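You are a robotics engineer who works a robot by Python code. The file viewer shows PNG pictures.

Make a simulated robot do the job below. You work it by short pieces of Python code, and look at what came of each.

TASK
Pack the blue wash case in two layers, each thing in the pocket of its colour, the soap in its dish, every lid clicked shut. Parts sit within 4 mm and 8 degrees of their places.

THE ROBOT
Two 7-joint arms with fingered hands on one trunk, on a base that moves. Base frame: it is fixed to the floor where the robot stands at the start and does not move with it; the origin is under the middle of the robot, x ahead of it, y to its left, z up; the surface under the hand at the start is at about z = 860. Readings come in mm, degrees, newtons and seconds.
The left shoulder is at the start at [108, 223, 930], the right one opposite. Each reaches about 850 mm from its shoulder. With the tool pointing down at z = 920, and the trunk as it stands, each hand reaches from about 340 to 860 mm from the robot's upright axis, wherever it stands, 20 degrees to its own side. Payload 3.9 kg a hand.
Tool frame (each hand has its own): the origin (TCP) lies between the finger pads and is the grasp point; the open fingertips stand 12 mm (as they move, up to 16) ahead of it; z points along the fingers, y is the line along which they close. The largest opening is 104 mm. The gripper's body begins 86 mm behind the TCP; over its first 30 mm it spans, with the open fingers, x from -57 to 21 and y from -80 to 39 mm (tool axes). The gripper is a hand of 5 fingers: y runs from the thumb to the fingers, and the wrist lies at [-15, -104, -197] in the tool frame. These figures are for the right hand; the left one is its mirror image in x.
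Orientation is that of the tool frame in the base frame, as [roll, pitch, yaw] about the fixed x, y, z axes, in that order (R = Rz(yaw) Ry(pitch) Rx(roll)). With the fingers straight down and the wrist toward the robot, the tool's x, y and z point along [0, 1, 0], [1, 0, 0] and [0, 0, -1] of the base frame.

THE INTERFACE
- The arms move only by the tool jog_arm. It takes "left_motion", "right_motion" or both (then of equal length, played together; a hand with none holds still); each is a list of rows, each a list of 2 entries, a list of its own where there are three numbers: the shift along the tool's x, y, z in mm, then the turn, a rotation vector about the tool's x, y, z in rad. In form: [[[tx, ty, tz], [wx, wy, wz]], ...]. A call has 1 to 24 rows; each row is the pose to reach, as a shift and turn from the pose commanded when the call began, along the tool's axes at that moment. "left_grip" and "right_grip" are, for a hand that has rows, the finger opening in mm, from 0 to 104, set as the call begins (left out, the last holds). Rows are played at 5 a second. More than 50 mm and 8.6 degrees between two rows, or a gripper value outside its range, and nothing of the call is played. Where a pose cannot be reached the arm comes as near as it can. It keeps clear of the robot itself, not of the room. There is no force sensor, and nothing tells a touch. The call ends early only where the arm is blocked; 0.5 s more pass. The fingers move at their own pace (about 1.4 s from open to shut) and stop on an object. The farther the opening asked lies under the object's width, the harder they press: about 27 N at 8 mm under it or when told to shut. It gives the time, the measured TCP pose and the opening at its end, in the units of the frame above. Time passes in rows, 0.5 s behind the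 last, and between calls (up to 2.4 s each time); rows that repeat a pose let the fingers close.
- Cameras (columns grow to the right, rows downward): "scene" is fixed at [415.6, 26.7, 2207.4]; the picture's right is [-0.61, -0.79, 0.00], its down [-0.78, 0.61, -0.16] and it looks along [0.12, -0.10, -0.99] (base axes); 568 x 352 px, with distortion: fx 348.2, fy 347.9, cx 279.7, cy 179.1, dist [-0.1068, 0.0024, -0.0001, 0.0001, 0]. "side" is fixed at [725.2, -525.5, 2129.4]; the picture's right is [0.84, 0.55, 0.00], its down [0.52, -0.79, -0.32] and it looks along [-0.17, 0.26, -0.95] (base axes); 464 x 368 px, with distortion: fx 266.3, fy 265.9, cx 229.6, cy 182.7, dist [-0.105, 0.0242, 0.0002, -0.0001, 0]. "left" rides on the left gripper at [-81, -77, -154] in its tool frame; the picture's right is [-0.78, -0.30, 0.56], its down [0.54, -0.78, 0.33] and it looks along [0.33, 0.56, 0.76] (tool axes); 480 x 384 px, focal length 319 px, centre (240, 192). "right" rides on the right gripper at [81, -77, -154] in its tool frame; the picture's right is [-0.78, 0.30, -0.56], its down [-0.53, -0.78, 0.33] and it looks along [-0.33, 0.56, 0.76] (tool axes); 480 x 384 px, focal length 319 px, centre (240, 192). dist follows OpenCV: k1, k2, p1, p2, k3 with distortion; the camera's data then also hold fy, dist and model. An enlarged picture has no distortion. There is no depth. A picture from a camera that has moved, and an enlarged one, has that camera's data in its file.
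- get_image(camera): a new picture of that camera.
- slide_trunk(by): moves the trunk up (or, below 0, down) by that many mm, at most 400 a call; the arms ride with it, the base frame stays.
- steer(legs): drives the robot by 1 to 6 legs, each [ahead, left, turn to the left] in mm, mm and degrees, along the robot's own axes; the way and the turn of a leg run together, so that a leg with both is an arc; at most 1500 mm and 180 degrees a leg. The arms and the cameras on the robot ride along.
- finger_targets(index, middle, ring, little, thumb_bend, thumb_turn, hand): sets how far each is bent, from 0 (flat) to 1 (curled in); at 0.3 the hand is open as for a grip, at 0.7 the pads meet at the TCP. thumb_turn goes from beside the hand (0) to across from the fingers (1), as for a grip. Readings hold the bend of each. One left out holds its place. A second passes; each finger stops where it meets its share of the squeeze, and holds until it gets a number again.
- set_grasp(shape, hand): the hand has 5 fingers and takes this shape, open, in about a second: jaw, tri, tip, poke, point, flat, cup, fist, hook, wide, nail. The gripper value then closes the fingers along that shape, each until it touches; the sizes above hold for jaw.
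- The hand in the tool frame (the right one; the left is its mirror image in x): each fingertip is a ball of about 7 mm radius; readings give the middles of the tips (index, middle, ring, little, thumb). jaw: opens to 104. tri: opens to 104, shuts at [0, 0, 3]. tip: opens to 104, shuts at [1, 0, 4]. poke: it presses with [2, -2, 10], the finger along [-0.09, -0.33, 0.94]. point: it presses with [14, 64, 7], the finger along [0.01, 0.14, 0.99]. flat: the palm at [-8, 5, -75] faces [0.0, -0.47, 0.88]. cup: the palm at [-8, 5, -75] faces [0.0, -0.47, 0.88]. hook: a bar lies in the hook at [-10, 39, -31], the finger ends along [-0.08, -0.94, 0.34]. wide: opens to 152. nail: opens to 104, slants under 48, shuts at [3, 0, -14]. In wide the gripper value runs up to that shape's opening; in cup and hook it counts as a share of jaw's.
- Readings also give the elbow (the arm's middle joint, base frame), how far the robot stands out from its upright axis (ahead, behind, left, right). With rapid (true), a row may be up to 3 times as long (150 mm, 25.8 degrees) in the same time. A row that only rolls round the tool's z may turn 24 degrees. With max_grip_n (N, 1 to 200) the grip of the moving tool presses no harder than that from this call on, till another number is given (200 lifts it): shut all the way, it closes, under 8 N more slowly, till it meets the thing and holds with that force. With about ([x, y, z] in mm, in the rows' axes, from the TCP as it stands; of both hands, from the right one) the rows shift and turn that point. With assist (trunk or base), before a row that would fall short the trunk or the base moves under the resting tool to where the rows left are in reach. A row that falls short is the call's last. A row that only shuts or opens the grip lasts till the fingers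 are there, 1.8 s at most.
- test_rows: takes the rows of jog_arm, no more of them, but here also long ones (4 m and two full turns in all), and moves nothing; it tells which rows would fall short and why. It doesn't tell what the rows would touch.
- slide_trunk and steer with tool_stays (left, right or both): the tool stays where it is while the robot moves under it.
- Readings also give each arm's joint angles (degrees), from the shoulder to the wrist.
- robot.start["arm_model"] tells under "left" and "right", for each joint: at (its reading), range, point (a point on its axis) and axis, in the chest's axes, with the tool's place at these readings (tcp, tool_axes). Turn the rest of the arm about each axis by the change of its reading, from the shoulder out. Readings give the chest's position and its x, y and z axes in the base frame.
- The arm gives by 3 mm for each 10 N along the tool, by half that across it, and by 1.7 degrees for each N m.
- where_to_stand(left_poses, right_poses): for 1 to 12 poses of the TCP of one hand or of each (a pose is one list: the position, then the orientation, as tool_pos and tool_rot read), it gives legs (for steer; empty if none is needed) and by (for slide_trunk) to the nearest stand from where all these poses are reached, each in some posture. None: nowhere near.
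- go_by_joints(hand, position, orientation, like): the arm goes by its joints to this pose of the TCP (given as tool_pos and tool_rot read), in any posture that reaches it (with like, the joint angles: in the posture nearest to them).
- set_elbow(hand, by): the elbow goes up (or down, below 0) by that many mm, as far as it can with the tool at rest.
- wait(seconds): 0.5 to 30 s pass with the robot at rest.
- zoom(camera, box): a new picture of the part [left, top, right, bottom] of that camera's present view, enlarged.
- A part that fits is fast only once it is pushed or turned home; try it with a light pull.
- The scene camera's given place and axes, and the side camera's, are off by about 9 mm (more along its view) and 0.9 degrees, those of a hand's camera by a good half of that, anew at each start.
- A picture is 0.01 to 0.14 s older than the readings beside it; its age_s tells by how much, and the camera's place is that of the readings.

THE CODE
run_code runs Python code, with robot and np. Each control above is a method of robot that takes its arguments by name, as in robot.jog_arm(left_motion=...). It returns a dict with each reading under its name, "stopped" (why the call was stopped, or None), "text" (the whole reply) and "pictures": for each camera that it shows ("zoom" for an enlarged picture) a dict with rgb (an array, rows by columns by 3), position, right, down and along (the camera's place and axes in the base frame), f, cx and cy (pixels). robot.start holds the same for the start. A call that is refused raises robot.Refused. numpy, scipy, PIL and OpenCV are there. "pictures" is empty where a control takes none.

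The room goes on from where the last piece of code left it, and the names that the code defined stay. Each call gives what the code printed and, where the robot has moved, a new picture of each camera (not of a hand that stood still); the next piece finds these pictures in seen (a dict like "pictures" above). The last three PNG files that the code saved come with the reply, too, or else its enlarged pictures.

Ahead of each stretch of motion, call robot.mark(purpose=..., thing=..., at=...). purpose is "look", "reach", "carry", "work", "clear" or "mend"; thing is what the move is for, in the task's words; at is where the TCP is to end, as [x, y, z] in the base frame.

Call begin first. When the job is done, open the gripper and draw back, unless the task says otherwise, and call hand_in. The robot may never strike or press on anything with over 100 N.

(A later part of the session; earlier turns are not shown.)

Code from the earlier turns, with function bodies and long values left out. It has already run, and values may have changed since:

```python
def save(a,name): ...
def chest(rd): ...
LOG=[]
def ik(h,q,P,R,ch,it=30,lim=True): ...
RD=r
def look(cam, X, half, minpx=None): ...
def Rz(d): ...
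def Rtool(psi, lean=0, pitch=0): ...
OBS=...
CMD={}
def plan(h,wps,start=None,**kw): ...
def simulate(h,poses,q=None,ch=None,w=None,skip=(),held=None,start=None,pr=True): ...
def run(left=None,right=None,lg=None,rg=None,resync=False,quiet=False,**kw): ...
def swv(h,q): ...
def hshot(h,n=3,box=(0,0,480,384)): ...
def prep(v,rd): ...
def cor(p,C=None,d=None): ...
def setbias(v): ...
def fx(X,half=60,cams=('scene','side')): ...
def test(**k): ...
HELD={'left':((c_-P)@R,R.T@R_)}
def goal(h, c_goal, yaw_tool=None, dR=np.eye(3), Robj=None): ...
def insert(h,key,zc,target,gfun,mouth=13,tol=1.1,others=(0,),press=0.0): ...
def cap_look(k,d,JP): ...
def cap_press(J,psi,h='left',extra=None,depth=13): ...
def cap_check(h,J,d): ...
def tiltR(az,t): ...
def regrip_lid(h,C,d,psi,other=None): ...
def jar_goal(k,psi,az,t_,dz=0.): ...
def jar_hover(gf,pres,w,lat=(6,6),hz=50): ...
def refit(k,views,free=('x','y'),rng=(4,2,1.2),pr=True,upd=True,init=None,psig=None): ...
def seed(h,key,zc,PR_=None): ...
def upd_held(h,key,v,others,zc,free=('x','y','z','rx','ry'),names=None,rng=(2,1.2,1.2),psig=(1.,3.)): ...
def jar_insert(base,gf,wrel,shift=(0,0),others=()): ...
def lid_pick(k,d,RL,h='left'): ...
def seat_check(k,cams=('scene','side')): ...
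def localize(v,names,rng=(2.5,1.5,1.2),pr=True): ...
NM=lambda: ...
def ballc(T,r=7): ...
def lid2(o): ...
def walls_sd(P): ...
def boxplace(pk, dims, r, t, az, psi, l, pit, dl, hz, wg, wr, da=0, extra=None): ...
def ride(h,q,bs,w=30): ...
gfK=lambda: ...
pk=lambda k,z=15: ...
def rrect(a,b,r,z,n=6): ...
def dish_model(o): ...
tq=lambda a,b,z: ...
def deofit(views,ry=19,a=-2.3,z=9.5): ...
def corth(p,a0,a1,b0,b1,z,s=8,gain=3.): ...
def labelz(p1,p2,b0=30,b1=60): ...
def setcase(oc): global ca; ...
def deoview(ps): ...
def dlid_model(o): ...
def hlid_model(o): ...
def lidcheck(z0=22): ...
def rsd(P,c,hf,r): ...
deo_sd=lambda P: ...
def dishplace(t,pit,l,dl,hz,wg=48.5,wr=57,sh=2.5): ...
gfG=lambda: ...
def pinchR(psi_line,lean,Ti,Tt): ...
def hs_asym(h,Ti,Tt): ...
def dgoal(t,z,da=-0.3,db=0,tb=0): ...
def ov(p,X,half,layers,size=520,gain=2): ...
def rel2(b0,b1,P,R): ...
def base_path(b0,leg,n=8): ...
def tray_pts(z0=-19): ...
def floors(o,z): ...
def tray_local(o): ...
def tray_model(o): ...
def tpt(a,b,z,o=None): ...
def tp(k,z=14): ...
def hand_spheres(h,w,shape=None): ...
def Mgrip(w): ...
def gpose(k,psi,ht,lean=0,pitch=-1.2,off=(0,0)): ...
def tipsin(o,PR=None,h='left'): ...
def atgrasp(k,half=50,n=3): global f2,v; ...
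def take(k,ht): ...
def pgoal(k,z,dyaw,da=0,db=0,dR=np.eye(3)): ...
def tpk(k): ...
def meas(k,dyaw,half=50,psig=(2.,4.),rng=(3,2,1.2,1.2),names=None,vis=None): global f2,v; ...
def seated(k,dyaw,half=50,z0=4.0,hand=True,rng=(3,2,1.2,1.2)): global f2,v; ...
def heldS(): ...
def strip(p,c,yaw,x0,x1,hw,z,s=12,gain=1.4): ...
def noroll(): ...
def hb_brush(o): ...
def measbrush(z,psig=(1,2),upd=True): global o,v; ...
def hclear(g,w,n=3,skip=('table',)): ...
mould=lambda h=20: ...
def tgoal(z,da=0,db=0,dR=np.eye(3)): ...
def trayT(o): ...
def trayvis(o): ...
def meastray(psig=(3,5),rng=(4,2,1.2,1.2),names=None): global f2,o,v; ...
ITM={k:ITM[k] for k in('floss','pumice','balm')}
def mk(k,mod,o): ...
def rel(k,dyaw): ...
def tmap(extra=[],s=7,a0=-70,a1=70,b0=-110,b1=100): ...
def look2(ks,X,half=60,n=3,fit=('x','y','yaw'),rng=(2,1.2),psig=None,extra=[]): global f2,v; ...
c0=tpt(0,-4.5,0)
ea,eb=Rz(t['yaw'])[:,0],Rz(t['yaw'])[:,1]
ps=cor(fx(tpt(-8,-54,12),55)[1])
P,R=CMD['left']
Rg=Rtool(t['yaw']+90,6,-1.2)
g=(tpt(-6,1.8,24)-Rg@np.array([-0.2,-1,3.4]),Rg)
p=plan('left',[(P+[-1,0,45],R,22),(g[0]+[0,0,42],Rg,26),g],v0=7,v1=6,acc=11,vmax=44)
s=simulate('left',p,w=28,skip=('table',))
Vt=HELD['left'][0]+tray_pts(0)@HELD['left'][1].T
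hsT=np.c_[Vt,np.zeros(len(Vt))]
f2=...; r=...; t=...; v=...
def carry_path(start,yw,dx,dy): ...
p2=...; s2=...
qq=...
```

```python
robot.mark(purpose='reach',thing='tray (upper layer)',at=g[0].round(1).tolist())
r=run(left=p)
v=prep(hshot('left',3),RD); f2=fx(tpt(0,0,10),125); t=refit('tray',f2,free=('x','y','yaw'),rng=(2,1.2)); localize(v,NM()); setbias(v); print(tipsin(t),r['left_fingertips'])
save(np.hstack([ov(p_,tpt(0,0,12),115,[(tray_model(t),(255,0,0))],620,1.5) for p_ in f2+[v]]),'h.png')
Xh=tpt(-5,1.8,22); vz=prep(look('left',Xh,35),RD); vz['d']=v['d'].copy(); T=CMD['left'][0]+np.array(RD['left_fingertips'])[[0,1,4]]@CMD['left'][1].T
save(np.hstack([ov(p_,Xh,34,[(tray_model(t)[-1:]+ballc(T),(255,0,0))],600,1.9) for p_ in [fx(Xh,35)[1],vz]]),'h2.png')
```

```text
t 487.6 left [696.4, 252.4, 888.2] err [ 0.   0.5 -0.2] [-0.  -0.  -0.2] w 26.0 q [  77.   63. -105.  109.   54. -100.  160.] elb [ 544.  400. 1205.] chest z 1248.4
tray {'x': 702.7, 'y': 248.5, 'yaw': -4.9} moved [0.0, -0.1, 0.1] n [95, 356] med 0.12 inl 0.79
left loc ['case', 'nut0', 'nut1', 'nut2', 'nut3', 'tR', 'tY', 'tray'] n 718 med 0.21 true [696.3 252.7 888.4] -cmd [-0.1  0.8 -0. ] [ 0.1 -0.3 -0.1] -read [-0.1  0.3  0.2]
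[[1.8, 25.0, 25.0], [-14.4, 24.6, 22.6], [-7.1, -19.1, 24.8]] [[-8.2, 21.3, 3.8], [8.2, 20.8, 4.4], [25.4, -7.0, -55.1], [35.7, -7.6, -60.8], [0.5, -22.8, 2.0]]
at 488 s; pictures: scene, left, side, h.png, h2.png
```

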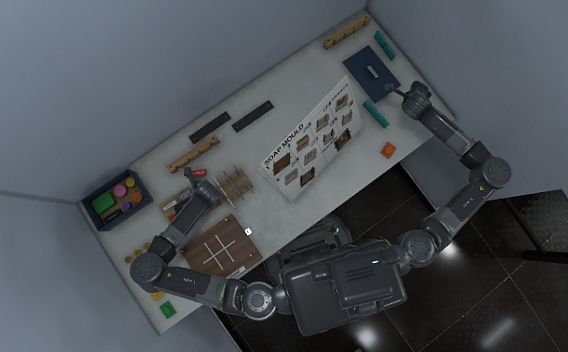

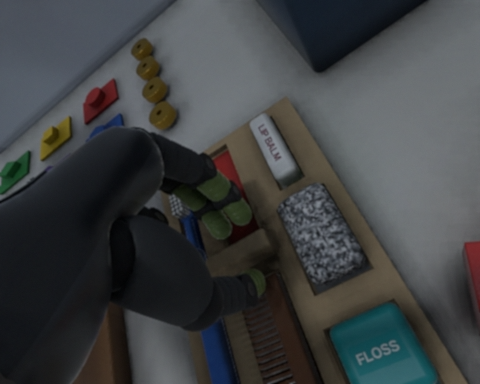

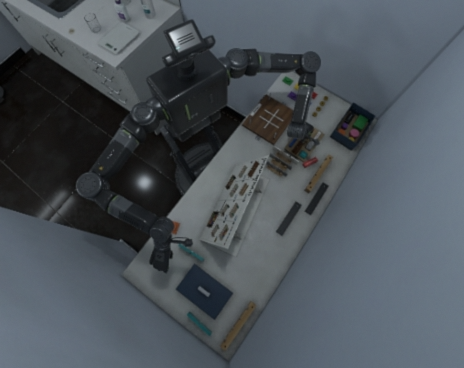

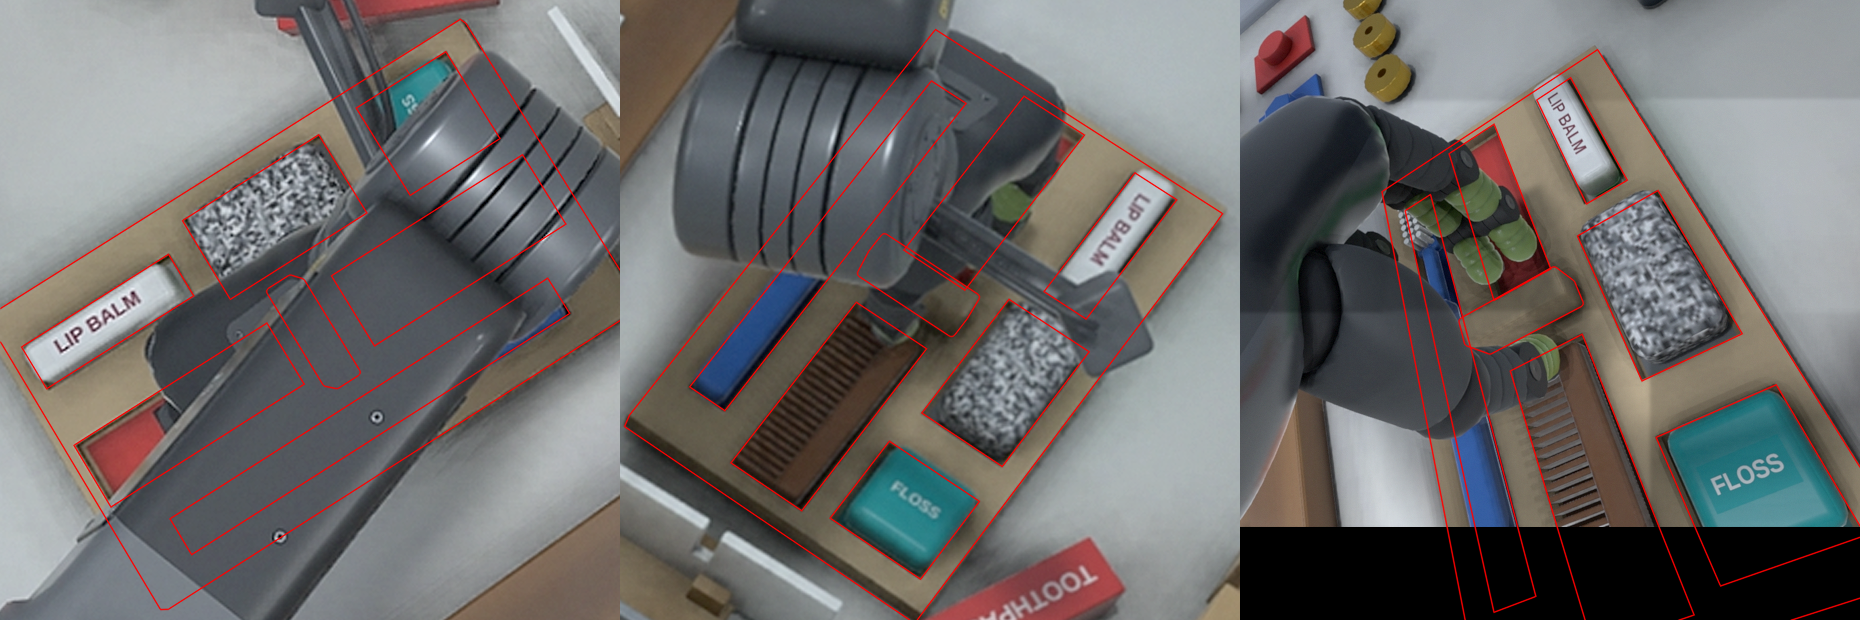

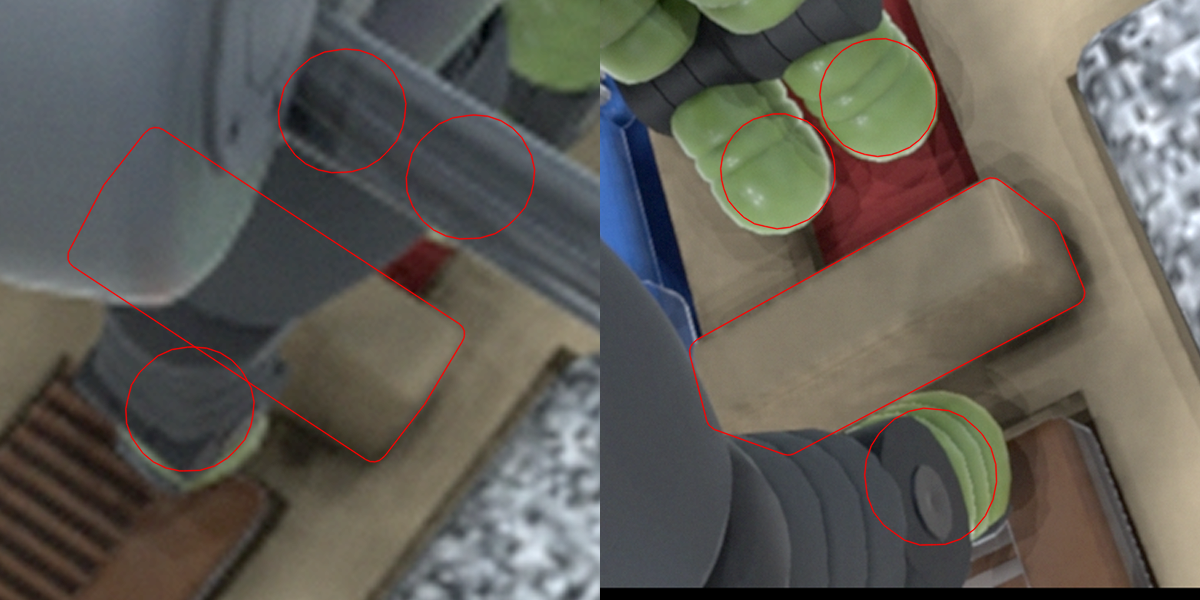

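```python
P,R=CMD['left']; ea,eb=Rz(t['yaw'])[:,0],Rz(t['yaw'])[:,1]; g=(P+ea*1.2+[0,0,-3.9],R)
r=run(left=[(P+ea*.6+[0,0,-2],R),g],lg=18,max_grip_n=16); print(r['left_fingertips'],tipsin(t))
r=run(left=[g,g],lg=0,max_grip_n=16); print(r['left_fingertips'])
v=prep(hshot('left',3),RD); f2=fx(tpt(0,0,10),125); localize(v,[k for k in NM() if k!='tray']); t=refit('tray',f2+[v],free=('x','y','yaw'),rng=(3,2,1.2)); P_,R_=localize(v,NM()); print(tipsin(t,(P_,R_)))
Xh=tpt(-5,1.8,22); vz=prep(look('left',Xh,35),RD); vz['d']=v['d'].copy(); T=P_+np.array(RD['left_fingertips'])[[0,1,4]]@R_.T
save(np.hstack([ov(p_,Xh,34,[(tray_model(t)[-1:]+ballc(T),(255,0,0))],600,1.9) for p_ in [fx(Xh,35)[1],vz]]),'h2.png')
```

```text
t 488.5 left [696.7, 250.8, 883.4] err [-0.8 -1.8 -1.1] [-0.1  0.3 -0. ] w 20.6 q [  76.   63. -105.  109.   54. -100.  160.] elb [ 540.  398. 1203.] chest z 1248.3
[[-8.1, 13.1, 1.6], [9.4, 13.2, 2.2], [24.9, -6.9, -58.2], [35.7, -7.5, -63.5], [-2.3, -8.4, -0.4]] [[2.7, 16.7, 23.1], [-14.7, 17.0, 20.6], [-3.4, -4.8, 23.9]]
t 489.4 left [695.9, 252.8, 885.1] err [-1.6  0.2  0.6] [ 0.   0.4 -0. ] w 16.1 q [  76.   63. -105.  109.   54. -100.  160.] elb [ 540.  398. 1203.] chest z 1248.4
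[[-8.2, 13.3, 3.2], [9.4, 13.2, 2.2], [24.2, -5.6, -64.0], [35.7, -5.5, -70.2], [-0.3, -9.5, 1.1]]
left loc ['paste', 'case', 'nut0', 'nut1', 'nut2', 'nut3', 'tR', 'tB', 'tY', 'tG'] n 423 med 0.22 true [697.2 253.  885.8] -cmd [-0.3  0.4  1.2] [-0.1  0.1  0.1] -read [1.3 0.2 0.7]
tray {'x': 703.3, 'y': 249.0, 'yaw': -5.1} moved [0.6, 0.5, -0.1] n [75, 302, 323] med 0.26 inl 0.74
left loc ['paste', 'case', 'nut0', 'nut1', 'nut2', 'nut3', 'tR', 'tY', 'tray'] n 713 med 0.20 true [696.8 253.8 884.9] -cmd [-0.6  1.2  0.4] [-0.   0.1  0.1] -read [ 0.9  1.  -0.2]
[[1.6, 17.5, 21.8], [-16.0, 17.5, 20.9], [-6.4, -5.3, 22.6]]
at 489 s; pictures: scene, left, side, h2.png
```

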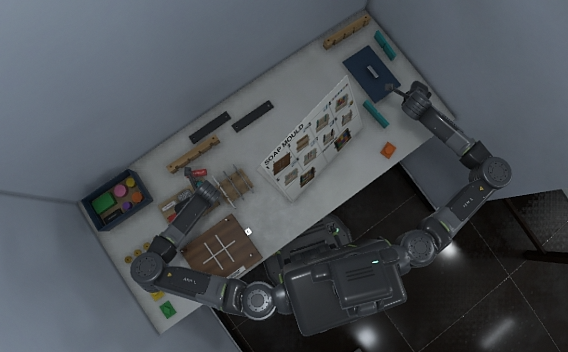

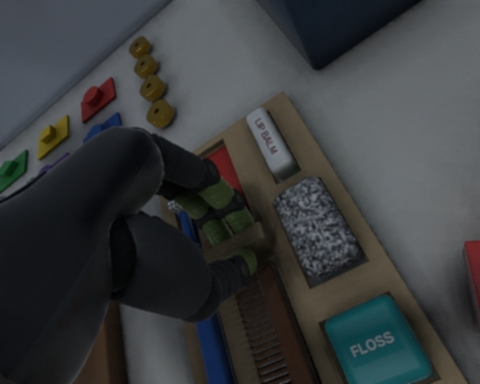

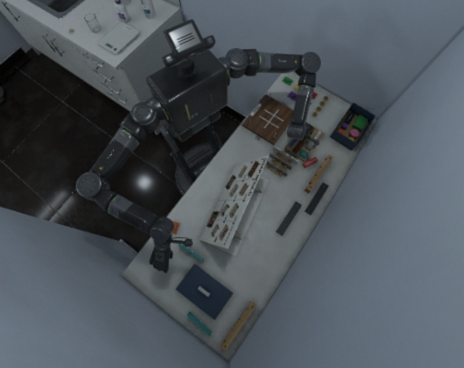

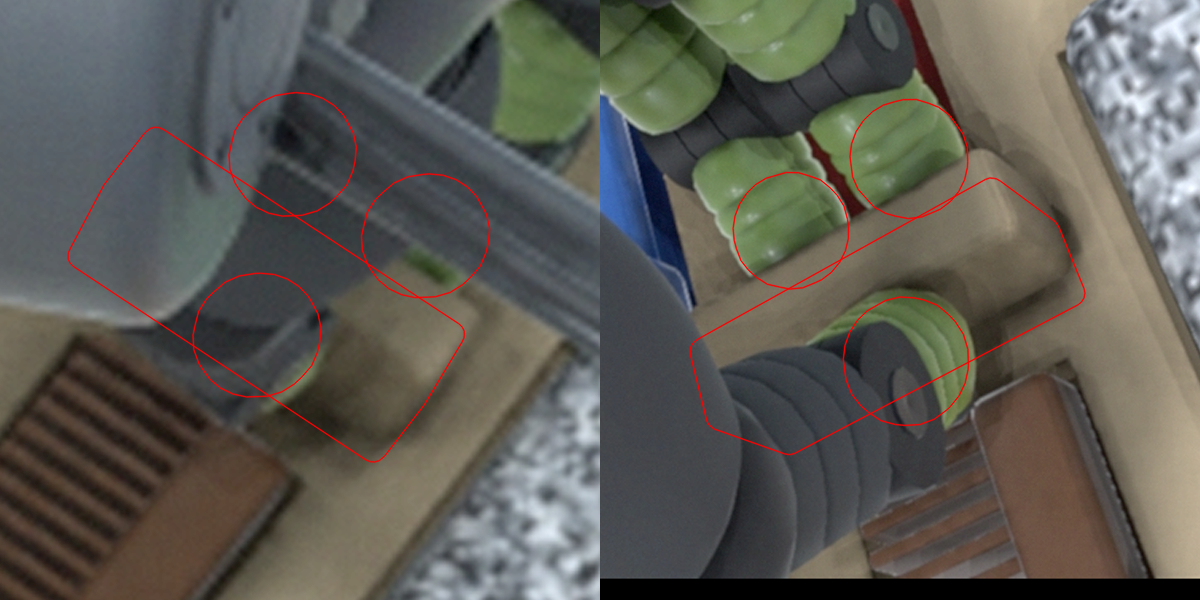

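```python
c0=tpt(0,4.3,0); t=refit('tray',f2+[v],free=('x','y','yaw'),init=dict(x=c0[0],y=c0[1]),rng=(2,1.2)); P_,R_=localize(v,NM()); setbias(v); print(tipsin(t)); ea,eb=Rz(t['yaw'])[:,0],Rz(t['yaw'])[:,1]
Rg=Rtool(t['yaw']+90,5.5,-1.2); g=(tpt(-5,1.8+2.0,20.0)-Rg@np.array([-0.2,-1,3.6]),Rg); P,R=CMD['left']; print((g[0]-P).round(1))
r=run(left=[(P,R),(g[0]*[1,1,0]+P*[0,0,1],Rg),g],lg=20); print(r['left_fingertips'])
v=prep(hshot('left',3),RD); f2=fx(tpt(0,0,10),125); localize(v,[k for k in NM() if k!='tray']); t=refit('tray',f2+[v],free=('x','y','yaw'),rng=(4,2,1.2)); P_,R_=localize(v,NM()); print(tipsin(t,(P_,R_)))
Xh=tpt(-5,1.8,22); vz=prep(look('left',Xh,35),RD); vz['d']=v['d'].copy(); T=P_+np.array(RD['left_fingertips'])[[0,1,4]]@R_.T
save(np.hstack([ov(p_,Xh,34,[(tray_model(t)[-1:]+ballc(T),(255,0,0))],600,1.9) for p_ in [fx(Xh,35)[1],vz]]),'h2.png')
```

```text
tray {'x': 703.5, 'y': 252.3, 'yaw': -5.0} moved [-0.2, -1.0, 0.1] n [109, 356, 353] med 0.20 inl 0.80
left loc ['case', 'nut0', 'nut1', 'nut2', 'nut3', 'tR', 'tY', 'tray'] n 732 med 0.19 true [696.7 253.1 885.1] -cmd [-0.8  0.5  0.5] [0. 0. 0.] -read [ 0.8  0.3 -0. ]
[[1.7, 13.5, 22.0], [-15.9, 13.5, 21.1], [-6.4, -9.3, 22.7]]
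[ 1.7  4.4 -0.4]
t 490.8 left [697.6, 255.5, 884.0] err [-0.8 -2.  -0.6] [-0.1  0.1 -0.1] w 21.5 q [  76.   63. -105.  108.   55. -100.  158.] elb [ 538.  399. 1203.] chest z 1248.4
[[-8.7, 13.0, 2.4], [8.8, 15.2, 1.1], [24.2, -5.6, -64.0], [36.6, -7.0, -69.9], [-1.4, -11.5, 0.5]]
left loc ['paste', 'case', 'nut0', 'nut1', 'nut2', 'nut3', 'tR', 'tB', 'tY', 'tG'] n 416 med 0.22 true [698.5 257.1 885. ] -cmd [ 0.1 -0.4  0.3] [-0.1  0.  -0. ] -read [0.9 1.6 1. ]
tray {'x': 704.5, 'y': 255.5, 'yaw': -5.2} moved [1.1, 3.2, -0.2] n [103, 346, 355] med 0.25 inl 0.79
left loc ['case', 'nut0', 'nut1', 'nut2', 'nut3', 'tR', 'tY', 'tG', 'tray'] n 739 med 0.21 true [698.1 257.2 884.5] -cmd [-0.2 -0.3 -0.1] [-0.  -0.  -0.1] -read [0.5 1.7 0.5]
[[2.4, 14.1, 22.2], [-15.2, 16.3, 21.8], [-5.1, -10.4, 22.8]]
at 491 s; pictures: scene, left, side, h2.png
```

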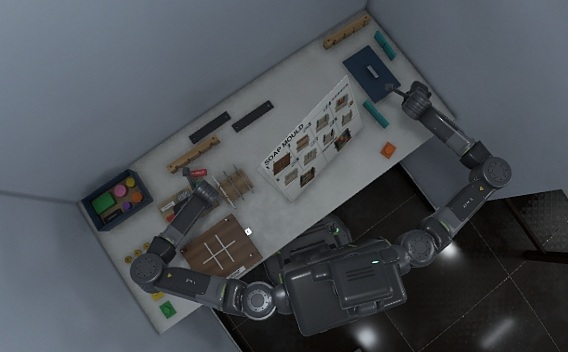

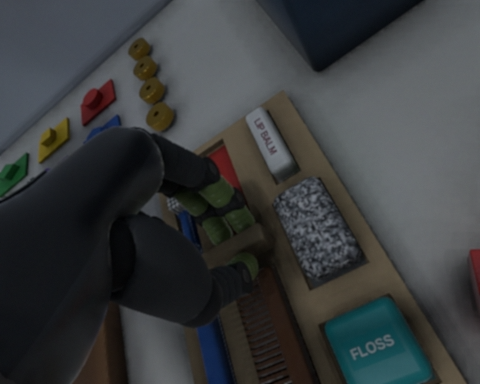

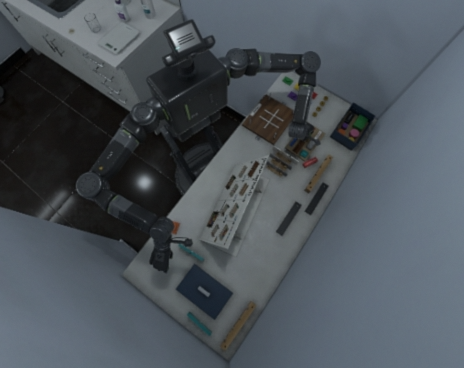

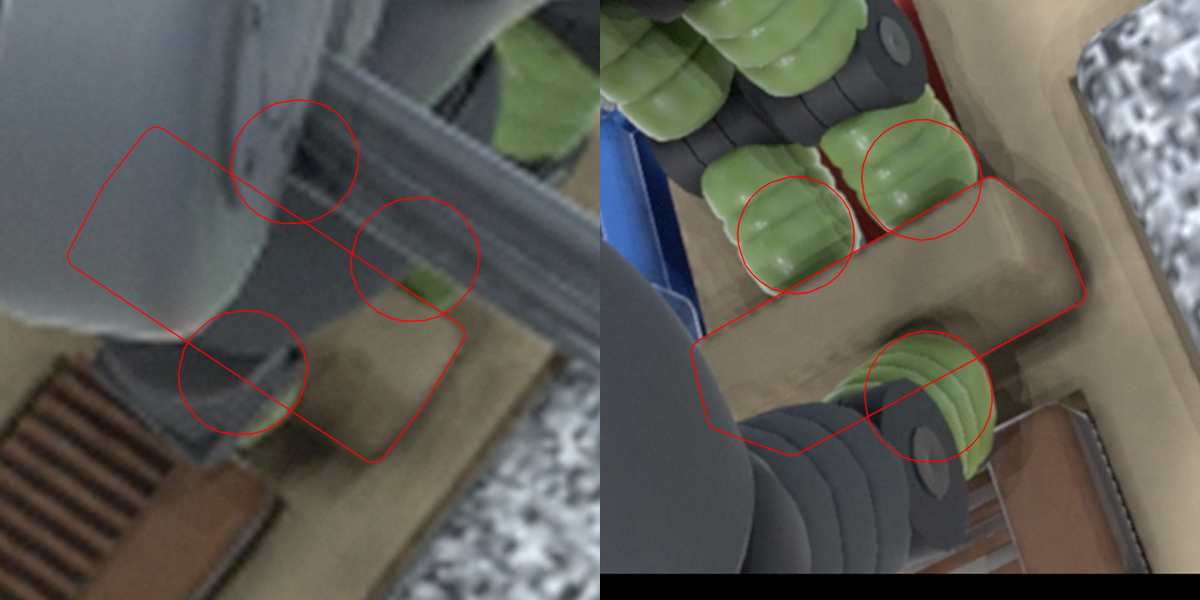

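```python
setbias(v); P,R=CMD['left']; robot.mark(purpose='mend',thing='tray (upper layer)',at=(P+[0,0,4]).round(1).tolist())
r=run(left=[(P+[0,0,2],R),(P+[0,0,4],R),(P+[0,0,4],R)],lg=25); print(r['left_fingertips'])
def atH():
    global v,f2,t
    v=prep(hshot('left',3),RD); f2=fx(tpt(0,0,10),125); localize(v,[k for k in NM() if k!='tray']); t=refit('tray',f2+[v],free=('x','y','yaw'),rng=(4,2,1.2)); P_,R_=localize(v,NM()); print(tipsin(t,(P_,R_)))
    Xh=tpt(-5,1.8,22); vz=prep(look('left',Xh,35),RD); vz['d']=v['d'].copy(); T=P_+np.array(RD['left_fingertips'])[[0,1,4]]@R_.T
    save(np.hstack([ov(p_,Xh,34,[(tray_model(t)[-1:]+ballc(T),(255,0,0))],600,1.9) for p_ in [fx(Xh,35)[1],vz]]),'h2.png')
atH(); setbias(v)
```

```text
t 491.8 left [698.7, 255.7, 886.8] err [ 0.6 -1.5 -1.7] [-0.1  0.1  0. ] w 23.7 q [  77.   63. -105.  109.   55. -100.  158.] elb [ 540.  406. 1206.] chest z 1248.4
[[-8.9, 18.4, 4.0], [8.9, 18.2, 3.7], [25.7, -7.1, -59.4], [36.5, -8.3, -64.9], [0.2, -19.1, 3.2]]
left loc ['paste', 'case', 'nut0', 'nut1', 'nut2', 'nut3', 'tR', 'tY', 'tG'] n 411 med 0.21 true [698.8 256.8 888.7] -cmd [ 0.6 -0.3  0.2] [-0.1  0.1  0.1] -read [0.1 1.1 1.9]
tray {'x': 704.5, 'y': 255.6, 'yaw': -5.2} moved [-0.0, 0.0, -0.0] n [89, 346, 352] med 0.23 inl 0.79
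left loc ['case', 'nut0', 'nut1', 'nut2', 'nut3', 'tR', 'tY', 'tray'] n 734 med 0.20 true [698.3 256.9 888.3] -cmd [ 0.2 -0.2 -0.2] [ 0. -0. -0.] -read [-0.4  1.2  1.5]
[[2.9, 19.3, 24.5], [-14.8, 19.1, 23.1], [-6.2, -18.2, 23.6]]
at 492 s; pictures: scene, left, side, h2.png
```

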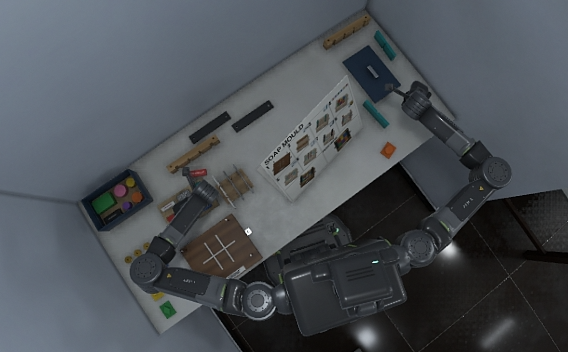

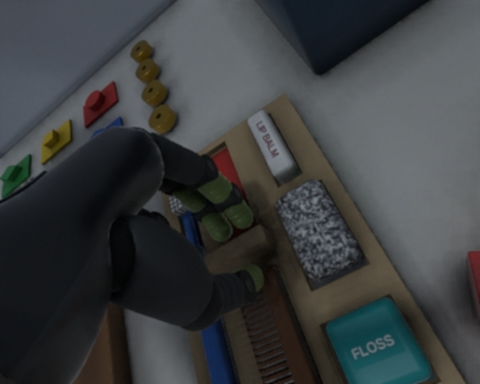

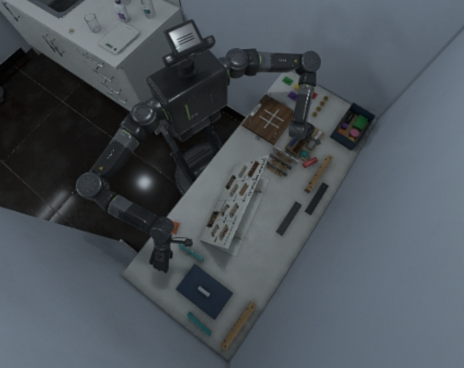

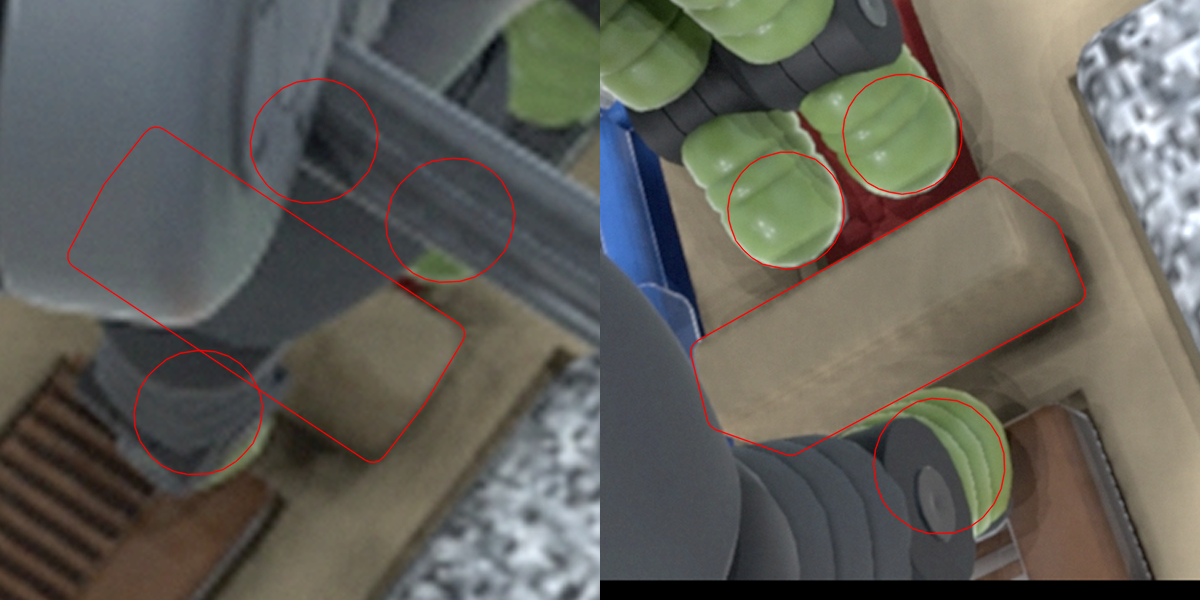

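```python
atH(); print(t); print(ITM)
```

```text
left loc ['paste', 'case', 'nut0', 'nut1', 'nut2', 'nut3', 'tR', 'tY', 'tG'] n 413 med 0.20 true [698.8 256.8 888.6] -cmd [ 0.4 -0.1  0.3] [-0.1  0.1  0.1] -read [0.1 1.1 1.8]
tray {'x': 704.5, 'y': 255.6, 'yaw': -5.2} moved [-0.0, -0.0, 0.0] n [88, 347, 352] med 0.24 inl 0.78
left loc ['case', 'nut0', 'nut1', 'nut2', 'nut3', 'tR', 'tY', 'tray'] n 730 med 0.20 true [698.3 256.9 888.3] -cmd [-0. -0. -0.] [ 0. -0.  0.] -read [-0.4  1.2  1.5]
[[2.9, 19.3, 24.5], [-14.8, 19.1, 23.1], [-6.2, -18.2, 23.6]]
{'x': 704.5444317668274, 'y': 255.56032255763395, 'yaw': -5.1531467019087875, 'a': 127.7934879508844, 'b': 205.87413998663095, 'h': 9.649183809615732, 'ha': 42.69339574932384, 'hb': 11.29735450670265, 'hh': 18.16667182956572, 'z': np.float64(861.0608581734688), 'flossa': 36.71543943907761, 'flossb': -72.43131952523963, 'flossw': 39.16748311537709, 'flossl': 39.21922915513662, 'pumicea': 37.79160030256049, 'pumiceb': -6.273471435230703, 'pumicew': 35.03965949370209, 'pumicel': 59.19942599829626, 'balma': 38.04058921278089, 'balmb': 65.69647561505369, 'balmw': 18.457340258152946, 'balml': 63.28015806118215, 'pastea': -8.216233099953724, 'pasteb': 57.85351082999473, 'pastew': 26.998857607332678, 'pastel': 82.91995991343146, 'comba': -8.211319903486922, 'combb': -54.34962762963537, 'combw': 31.07377118251495, 'combl': 83.23092613106878, 'brusha': -45.10442516552801, 'brushb': 1.6930493951564258, 'brushw': 15.635125406819945, 'brushl': 163.00267754742498, 'hxa': -8.83131210519912, 'hxb': 1.868007324957914, 'rx': 0, 'ry': 0, 'zc': 20}
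{'floss': (36, 36, 14.5), 'pumice': (33, 57, 17.5), 'balm': (16, 61, 15.5), 'comb': (29, 81, 9), 'brush': (14, 161, 11)}
at 492 s; pictures: h2.png
```

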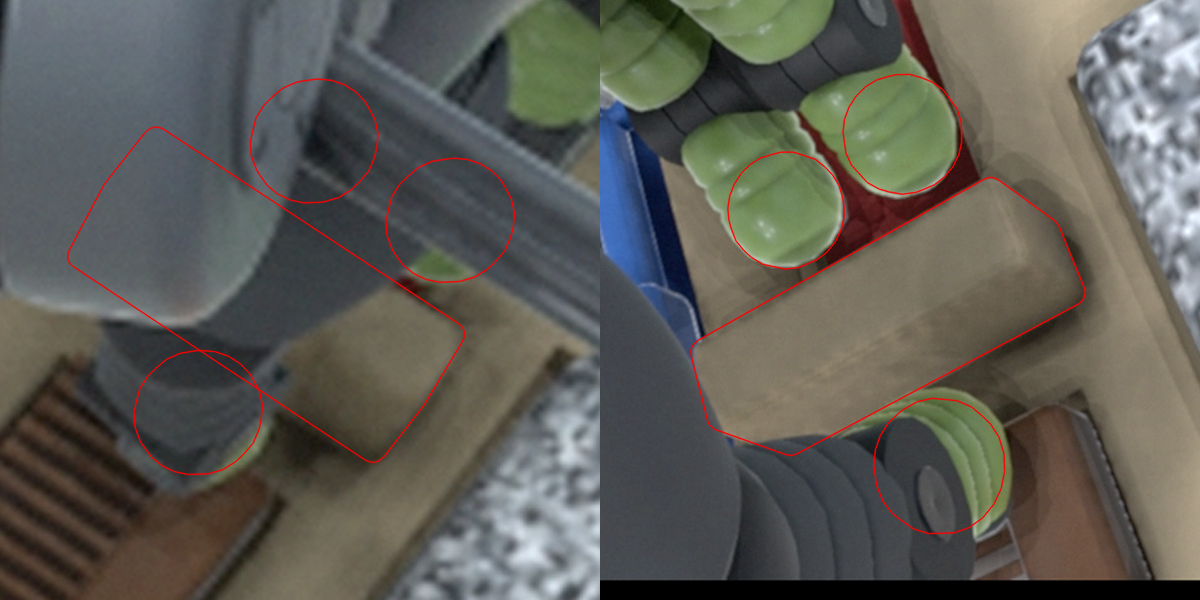

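```python
Rt=Rz(t['yaw']); ea_,eb_=Rt[:,0],Rt[:,1]
P0,R0=CMD['left']; R1=Rtool(84.8,5.5,-0.3)
P1=P0+1.5*eb_+0.5*ea_; P2=P1+[0,0,-2.9]
robot.mark(purpose='reach',thing='tray handle',at=P2.round(1).tolist())
r=run(left=[(P1,R1),(P1+[0,0,-1.2],R1),(P2,R1)],lg=17,max_grip_n=16)
print(RD['left_fingertips'],RD['left_bend'])
atH()
```

```text
t 492.9 left [698.8, 256.6, 886.7] err [-0.2 -1.8  1.3] [-0.2  0.3  0. ] w 15.6 q [  76.   64. -104.  108.   55.  -99.  157.] elb [ 535.  406. 1204.] chest z 1248.4
[[-7.9, 13.0, 2.8], [8.6, 12.8, 3.1], [25.4, -7.4, -60.3], [36.1, -8.3, -65.6], [-1.0, -10.6, 1.5]] [0.66, 0.67, 0.98, 0.99, 0.64, 1.0]
left loc ['paste', 'case', 'nut0', 'nut1', 'nut2', 'nut3', 'tR', 'tY'] n 380 med 0.12 true [699.2 258.  886.9] -cmd [ 0.2 -0.4  1.5] [-0.2  0.3 -0. ] -read [0.4 1.4 0.2]
tray {'x': 704.6, 'y': 257.5, 'yaw': -5.2} moved [0.0, 1.9, -0.0] n [99, 344, 346] med 0.22 inl 0.79
left loc ['case', 'nut0', 'nut1', 'nut2', 'nut3', 'tR', 'tY', 'tray'] n 735 med 0.19 true [699.2 258.7 886.4] -cmd [0.2 0.4 1. ] [-0.1  0.2  0. ] -read [ 0.4  2.1 -0.3]
[[2.7, 13.8, 23.3], [-13.8, 13.6, 21.5], [-4.4, -9.8, 23.9]]
at 493 s; pictures: scene, left, side, h2.png
```

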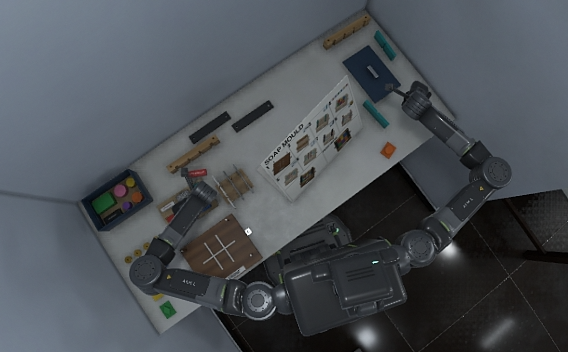

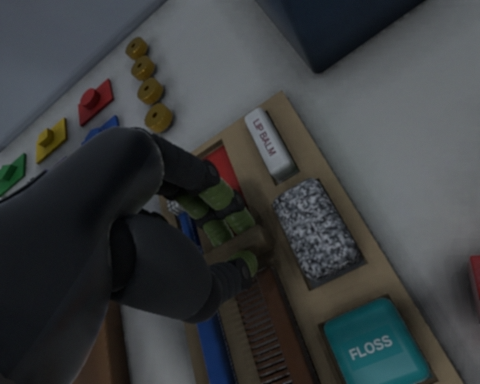

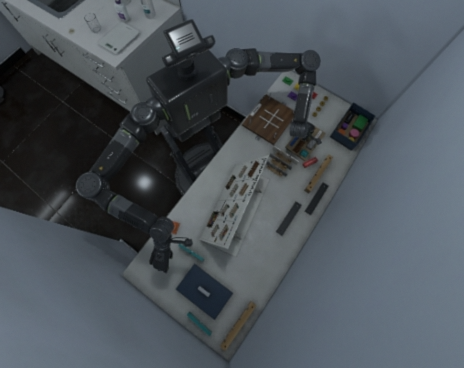

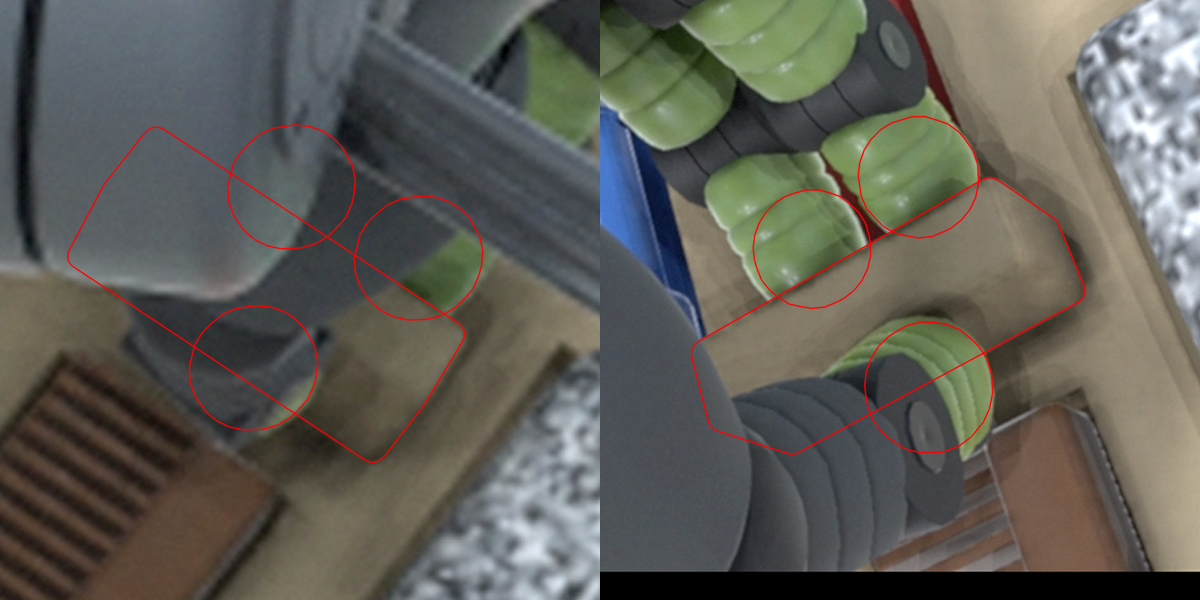

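```python
for i,r_ in enumerate(LOG):
    if r_.get('left_shape')=='tri' and r_['clock']>300:
        T=np.array(r_['left_fingertips'])[[0,1,4]]
        print(i,r_['clock'],np.round(r_['left_tool_pos'],1),r_['left_tool_rot'],'w',r_['left_gripper_width'],T.tolist(),np.array(r_['left_bend'])[[0,1,4]])
```

```text
, 8.2, 4.2], [8.4, 8.1, 2.4], [-0.7, -13.7, 3.2]] [0.7 0.7 0.7]
186 377.8 [ 806.  -109.5 1042.6] [178.9, -0.2, 10.0] w 5.0 [[-8.1, 6.8, 4.7], [7.6, 8.6, 2.3], [-0.7, -13.7, 3.2]] [0.7 0.7 0.7]
187 382.4 [701.6 249.1 896.9] [177.6, 1.6, -22.2] w 5.0 [[-6.3, 6.9, 4.0], [7.6, 8.6, 2.3], [-0.7, -13.7, 3.2]] [0.7 0.7 0.7]
188 383.6 [702.9 254.7 884.5] [177.7, 0.0, -20.4] w 5.1 [[-6.3, 6.9, 4.0], [10.4, 8.1, 3.7], [-0.7, -13.7, 3.2]] [0.7 0.7 0.7]
189 385.4 [703.  256.5 883.2] [177.9, 0.2, -20.4] w 22.9 [[-7.5, 20.2, 4.6], [9.3, 19.5, 4.3], [-0.2, -19.4, 3.0]] [0.6 0.6 0.6]
190 388.9 [773.   34.5 874.9] [178.7, 0.0, -13.1] w 45.1 [[-9.5, 31.1, 4.9], [9.8, 31.0, 4.1], [-0.3, -32.5, 2.8]] [0.5 0.5 0.5]
191 390.0 [772.2  36.5 874.5] [179.2, -0.1, -13.0] w 27.5 [[-9.7, 20.9, 5.2], [8.6, 22.1, 3.5], [-0.1, -25.1, 3.4]] [0.6 0.6 0.6]
192 392.5 [712.8 175.2 890.2] [178.9, 0.0, -21.4] w 26.1 [[-8.5, 19.5, 4.9], [8.1, 22.2, 4.4], [-0.1, -25.1, 3.4]] [0.6 0.6 0.6]
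193 393.7 [712.5 172.3 882.5] [179.0, 1.7, -19.9] w 26.1 [[-8.5, 19.5, 4.9], [8.1, 22.2, 4.4], [-0.1, -25.1, 3.4]] [0.6 0.6 0.6]
194 395.3 [712.3 172.5 882.7] [179.0, 1.7, -20.0] w 42.1 [[-8.0, 29.1, 3.9], [9.2, 29.4, 4.3], [0.3, -30.7, 2.3]] [0.5 0.5 0.5]
195 398.7 [ 778.1 -108.8  877.9] [178.9, 0.4, 14.0] w 69.5 [[-9.1, 40.1, 4.2], [8.6, 40.5, 3.6], [-0.3, -41.9, 3.2]] [0.4 0.4 0.4]
196 399.8 [ 777.  -106.1  876.8] [178.8, -0.4, 13.9] w 50.8 [[-7.8, 31.1, 4.7], [8.1, 31.5, 4.0], [0.3, -35.1, 3.5]] [0.5 0.5 0.5]
197 403.8 [736.5 237.2 890.4] [178.9, -0.4, -21.4] w 48.9 [[-9.4, 31.2, 5.0], [8.9, 30.5, 4.3], [0.3, -35.1, 3.5]] [0.5 0.5 0.5]
198 404.9 [737.1 232.8 883.8] [177.5, 0.5, -21.9] w 48.9 [[-9.4, 31.2, 5.0], [8.9, 30.5, 4.3], [0.3, -35.1, 3.5]] [0.5 0.5 0.5]
199 407.2 [737.8 234.5 884.3] [177.7, 0.4, -21.9] w 61.5 [[-9.2, 37.1, 3.3], [9.4, 38.6, 4.5], [-0.3, -39.0, 2.3]] [0.5 0.5 0.5]
200 411.2 [475.5  61.7 926.1] [178.7, 0.0, -45.8] w 61.5 [[-9.2, 37.1, 3.3], [9.4, 38.6, 4.5], [-0.3, -39.0, 2.3]] [0.5 0.5 0.5]
201 412.6 [473.8  62.1 874.3] [178.7, 0.0, -45.9] w 25.7 [[-9.3, 19.6, 4.2], [8.9, 19.4, 4.4], [0.5, -20.0, 2.5]] [0.6 0.6 0.6]
202 413.8 [474.1  62.  871.5] [177.8, 0.0, -46.5] w 10.5 [[-8.4, 10.3, 4.0], [8.6, 10.1, 3.6], [-0.2, -13.5, 2.0]] [0.7 0.7 0.6]
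203 415.3 [475.   63.1 899.8] [177.8, 0.0, -46.5] w 10.2 [[-8.4, 10.3, 4.0], [8.7, 9.2, 3.0], [-0.2, -13.5, 2.0]] [0.7 0.7 0.6]
204 420.5 [653.  245.7 888.4] [177.7, 0.2, 67.8] w 10.1 [[-9.3, 9.1, 4.1], [9.3, 9.6, 3.1], [1.1, -14.0, 2.4]] [0.7 0.7 0.6]
205 421.4 [654.8 242.4 882.3] [177.5, 0.3, 69.2] w 10.0 [[-9.3, 8.3, 2.6], [9.4, 10.2, 4.3], [1.1, -14.0, 2.4]] [0.7 0.7 0.6]
206 423.1 [653.6 243.7 881.4] [177.7, 0.3, 69.3] w 19.9 [[-9.3, 15.7, 4.1], [9.0, 15.9, 4.7], [1.1, -18.8, 3.1]] [0.6 0.6 0.6]
207 426.7 [913.9 174.8 899.5] [-176.4, -3.7, 79.0] w 24.0 [[-9.7, 18.7, 3.9], [9.7, 19.1, 3.8], [-0.5, -19.9, 3.2]] [0.6 0.6 0.6]
208 428.0 [913.1 173.8 876. ] [-177.8, -2.9, 79.2] w 24.0 [[-9.7, 18.7, 3.9], [9.7, 19.1, 3.8], [-0.5, -19.9, 3.2]] [0.6 0.6 0.6]
209 429.3 [913.2 173.7 875.9] [-177.8, -2.9, 79.2] w 13.2 [[-8.0, 12.9, 3.4], [8.9, 12.1, 3.9], [0.4, -13.9, 3.2]] [0.7 0.7 0.7]
210 432.9 [764.3 302.1 888.8] [-178.1, -2.6, 64.6] w 11.8 [[-8.0, 12.9, 3.4], [8.9, 12.1, 3.9], [0.4, -13.9, 3.2]] [0.7 0.7 0.7]
211 433.9 [765.8 301.4 882.8] [179.7, -3.1, 64.2] w 11.8 [[-8.0, 12.9, 3.4], [8.9, 12.1, 3.9], [0.4, -13.9, 3.2]] [0.7 0.7 0.7]
212 435.6 [765.6 301.4 882.8] [179.7, -3.1, 64.2] w 23.4 [[-9.3, 19.0, 3.7], [8.8, 16.8, 4.8], [1.9, -20.0, 2.9]] [0.6 0.6 0.6]
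213 439.3 [630.3 356.9 895.3] [179.0, -0.2, 103.9] w 37.8 [[-8.6, 26.4, 3.7], [9.2, 25.5, 3.7], [-0.7, -26.0, 3.3]] [0.6 0.6 0.6]
214 440.6 [628.2 358.3 873.1] [178.6, 0.1, 103.9] w 37.8 [[-8.6, 26.4, 3.7], [9.2, 25.5, 3.7], [-0.7, -26.0, 3.3]] [0.6 0.6 0.6]
215 441.9 [628.  358.2 873.2] [178.6, 0.1, 103.9] w 26.1 [[-7.8, 19.7, 3.9], [9.2, 19.3, 4.0], [-0.7, -19.4, 1.8]] [0.6 0.6 0.6]
216 443.3 [632.4 357.9 900.6] [178.6, 0.1, 103.9] w 25.1 [[-8.8, 20.1, 4.4], [9.2, 19.3, 4.0], [-0.1, -19.7, 3.2]] [0.6 0.6 0.6]
217 446.3 [670.9 191.8 890.6] [178.6, -0.3, 66.9] w 25.1 [[-8.8, 20.1, 4.4], [9.2, 19.3, 4.0], [0.5, -19.8, 2.9]] [0.6 0.6 0.6]
218 447.0 [670.2 192.4 883.6] [178.6, -1.8, 66.9] w 25.1 [[-8.8, 20.1, 4.4], [9.2, 19.3, 4.0], [0.5, -19.8, 2.9]] [0.6 0.6 0.6]
219 448.5 [670.1 192.8 883.6] [178.5, -1.8, 66.9] w 30.0 [[-9.0, 22.0, 3.6], [8.0, 21.5, 4.3], [-1.4, -21.6, 3.3]] [0.6 0.6 0.6]
220 449.5 [672.6 191.  882.9] [178.6, -1.8, 66.9] w 26.4 [[-9.0, 21.1, 3.7], [8.8, 19.2, 3.1], [-0.3, -20.4, 3.0]] [0.6 0.6 0.6]
221 453.8 [709.2 258.8 885.5] [178.7, 9.1, 158.3] w 29.0 [[-9.0, 21.1, 3.7], [9.9, 20.8, 4.4], [0.1, -20.8, 1.9]] [0.6 0.6 0.6]
222 454.9 [706.  257.6 887.5] [179.3, 8.7, 158.9] w 4.6 [[-9.1, 11.2, 4.1], [7.6, 10.5, 4.3], [-1.0, -14.0, 4.0]] [0.7 0.7 0.7]
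223 457.2 [705.2 258.9 915. ] [179.0, 8.4, 158.8] w 0.0 [[-10.2, 7.2, 4.8], [9.1, -0.3, 1.9], [-1.9, 2.3, 1.1]] [0.7 0.7 0.7]
224 460.5 [670.5 232.4 945.5] [179.0, 0.1, 84.5] w 29.0 [[-7.7, 22.1, 3.7], [8.1, 22.4, 4.2], [-0.2, -23.4, 2.8]] [0.6 0.6 0.6]
225 462.5 [653.8 319.7 884.1] [178.4, 0.1, 92.9] w 24.5 [[-8.1, 18.3, 4.6], [9.3, 18.6, 3.1], [-0.3, -18.5, 3.2]] [0.6 0.6 0.6]
226 463.6 [651.8 319.9 883.5] [178.2, 0.1, 93.7] w 6.9 [[-9.0, 9.1, 4.3], [9.2, 8.8, 3.8], [0.5, -14.9, 3.0]] [0.7 0.7 0.7]
227 465.3 [663.1 326.2 882.6] [178.3, 0.2, 85.2] w 5.9 [[-9.3, 6.6, 3.8], [8.7, 9.2, 3.0], [-0.3, -13.4, 3.6]] [0.7 0.7 0.7]
228 466.3 [663.3 327.6 882.8] [178.4, 0.0, 89.7] w 4.9 [[-9.3, 6.6, 3.8], [8.4, 9.2, 4.2], [-0.3, -13.4, 3.6]] [0.7 0.7 0.7]
229 466.7 [663.6 327.4 882.8] [178.3, -0.2, 91.1] w 4.7 [[-9.3, 6.6, 3.8], [8.4, 9.2, 4.2], [-0.3, -13.4, 3.6]] [0.7 0.7 0.7]
230 467.4 [664.  328.2 883.3] [178.3, -0.2, 91.1] w 4.1 [[-8.9, 7.3, 5.8], [8.4, 9.2, 4.2], [-0.3, -13.4, 3.6]] [0.7 0.7 0.7]
231 469.8 [664.2 325.4 883. ] [178.3, -0.2, 91.1] w 19.7 [[-9.2, 17.0, 4.2], [9.2, 16.7, 4.1], [0.4, -17.3, 3.5]] [0.6 0.6 0.6]
232 472.0 [686.  207.6 894.1] [178.6, -0.1, 96.2] w 32.1 [[-8.9, 23.1, 3.1], [9.5, 24.0, 3.8], [0.2, -24.2, 2.3]] [0.6 0.6 0.6]
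233 473.2 [683.9 208.6 882.2] [178.5, 0.1, 95.7] w 31.1 [[-7.9, 21.2, 3.1], [8.8, 21.9, 2.8], [0.2, -24.2, 2.3]] [0.6 0.6 0.6]
234 474.5 [683.9 209.1 881.8] [178.6, 0.1, 95.7] w 23.1 [[-9.6, 17.6, 5.0], [8.4, 19.0, 4.4], [0.4, -20.8, 2.8]] [0.6 0.6 0.6]
235 476.3 [687.5 212.9 882.9] [178.2, 0.1, 85.0] w 23.0 [[-9.6, 17.6, 5.0], [7.8, 17.2, 3.6], [0.4, -20.8, 2.8]] [0.6 0.6 0.6]
236 476.7 [687.6 212.9 882.7] [178.2, 0.1, 85.1] w 23.0 [[-9.6, 17.6, 5.0], [7.8, 17.2, 3.6], [0.4, -20.8, 2.8]] [0.6 0.6 0.6]
237 478.4 [687.5 213.  881.9] [178.3, 0.1, 85.2] w 33.1 [[-8.6, 22.0, 3.6], [7.4, 21.3, 3.3], [0.4, -23.3, 1.5]] [0.6 0.6 0.6]
238 479.5 [684.7 212.  883. ] [178.4, 0.1, 85.0] w 26.8 [[-9.8, 19.0, 3.1], [8.5, 18.9, 3.3], [0.3, -19.2, 1.8]] [0.6 0.6 0.6]
239 481.1 [686.7 204.8 882.2] [178.8, 0.1, 85.1] w 27.3 [[-8.2, 21.3, 3.8], [8.2, 20.8, 4.4], [2.6, -24.0, 3.6]] [0.6 0.6 0.6]
240 482.2 [685.4 202.7 884.5] [178.6, 0.2, 85.2] w 25.8 [[-8.2, 21.3, 3.8], [8.2, 20.8, 4.4], [-0.9, -22.7, 3.9]] [0.6 0.6 0.6]
241 483.2 [691.7 201.4 886. ] [178.5, 0.1, 85.0] w 26.0 [[-8.2, 21.3, 3.8], [8.2, 20.8, 4.4], [0.5, -22.8, 2.0]] [0.6 0.6 0.6]
242 487.6 [696.4 252.4 888.2] [178.8, 6.0, 174.7] w 26.0 [[-8.2, 21.3, 3.8], [8.2, 20.8, 4.4], [0.5, -22.8, 2.0]] [0.6 0.6 0.6]
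243 488.5 [696.7 250.8 883.4] [178.8, 6.0, 174.7] w 20.6 [[-8.1, 13.1, 1.6], [9.4, 13.2, 2.2], [-2.3, -8.4, -0.4]] [0.7 0.7 0.6]
244 489.4 [695.9 252.8 885.1] [178.7, 5.9, 174.7] w 16.1 [[-8.2, 13.3, 3.2], [9.4, 13.2, 2.2], [-0.3, -9.5, 1.1]] [0.7 0.7 0.7]
245 490.8 [697.6 255.5 884. ] [178.9, 5.4, 174.8] w 21.5 [[-8.7, 13.0, 2.4], [8.8, 15.2, 1.1], [-1.4, -11.5, 0.5]] [0.7 0.7 0.6]
246 491.8 [698.7 255.7 886.8] [178.9, 5.4, 174.8] w 23.7 [[-8.9, 18.4, 4.0], [8.9, 18.2, 3.7], [0.2, -19.1, 3.2]] [0.6 0.6 0.6]
247 492.9 [698.8 256.6 886.7] [179.9, 5.2, 174.8] w 15.6 [[-7.9, 13.0, 2.8], [8.6, 12.8, 3.1], [-1.0, -10.6, 1.5]] [0.7 0.7 0.6]
at 493 s; pictures: none, as the robot has not moved
```

```python
Rt=Rz(t['yaw']); ea_,eb_=Rt[:,0],Rt[:,1]
P0,R0=CMD['left']
print('TCP in tray',((P0-tpt(0,0,0))@Rt).round(1))
Pg=tpt(-5.6,4.8,24.1)
robot.mark(purpose='mend',thing='tray handle',at=Pg.round(1).tolist())
R1=Rtool(84.8,5.0,0.0)
rows=[(P0+[0,0,3.0],R0),(Pg+[0,0,3.6]-1.5*eb_,R1),(Pg+[0,0,3.6],R1),(Pg+[0,0,2.2],R1),(Pg+[0,0,1.0],R1),(Pg,R1)]
r=run(left=rows,lg=26,max_grip_n=16)
print(RD['left_fingertips'],RD['left_bend'])
atH()
```

```text
TCP in tray [-5.6  0.4 24.3]
t 495.3 left [698.3, 261.8, 886.2] err [-1.1 -1.   1. ] [-0.1  0.7  0.1] w 23.9 q [  76.   65. -104.  108.   55.  -98.  156.] elb [ 534.  410. 1205.] chest z 1248.2
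[[-8.6, 18.7, 3.3], [8.9, 19.3, 4.2], [24.5, -7.0, -56.3], [36.9, -8.5, -62.4], [-0.3, -20.0, 2.5]] [0.6, 0.6, 0.96, 0.97, 0.61, 1.0]
left loc ['case', 'nut0', 'nut1', 'nut2', 'nut3', 'tR', 'tY'] n 383 med 0.21 true [700.  263.  886.8] -cmd [0.5 0.3 1.6] [-0.2  0.5  0.2] -read [1.7 1.2 0.6]
tray {'x': 704.6, 'y': 258.8, 'yaw': -5.2} moved [0.0, 1.3, -0.0] n [99, 340, 345] med 0.31 inl 0.74
left loc ['case', 'nut0', 'nut1', 'nut2', 'nut3', 'tR', 'tY', 'tray'] n 714 med 0.19 true [699.5 262.7 886.3] -cmd [ 0.1 -0.1  1.1] [-0.1  0.5  0.1] -read [1.2 0.9 0.1]
[[3.4, 22.1, 22.6], [-14.0, 22.7, 20.3], [-4.9, -16.6, 22.8]]
at 495 s; pictures: scene, left, side, h2.png
```

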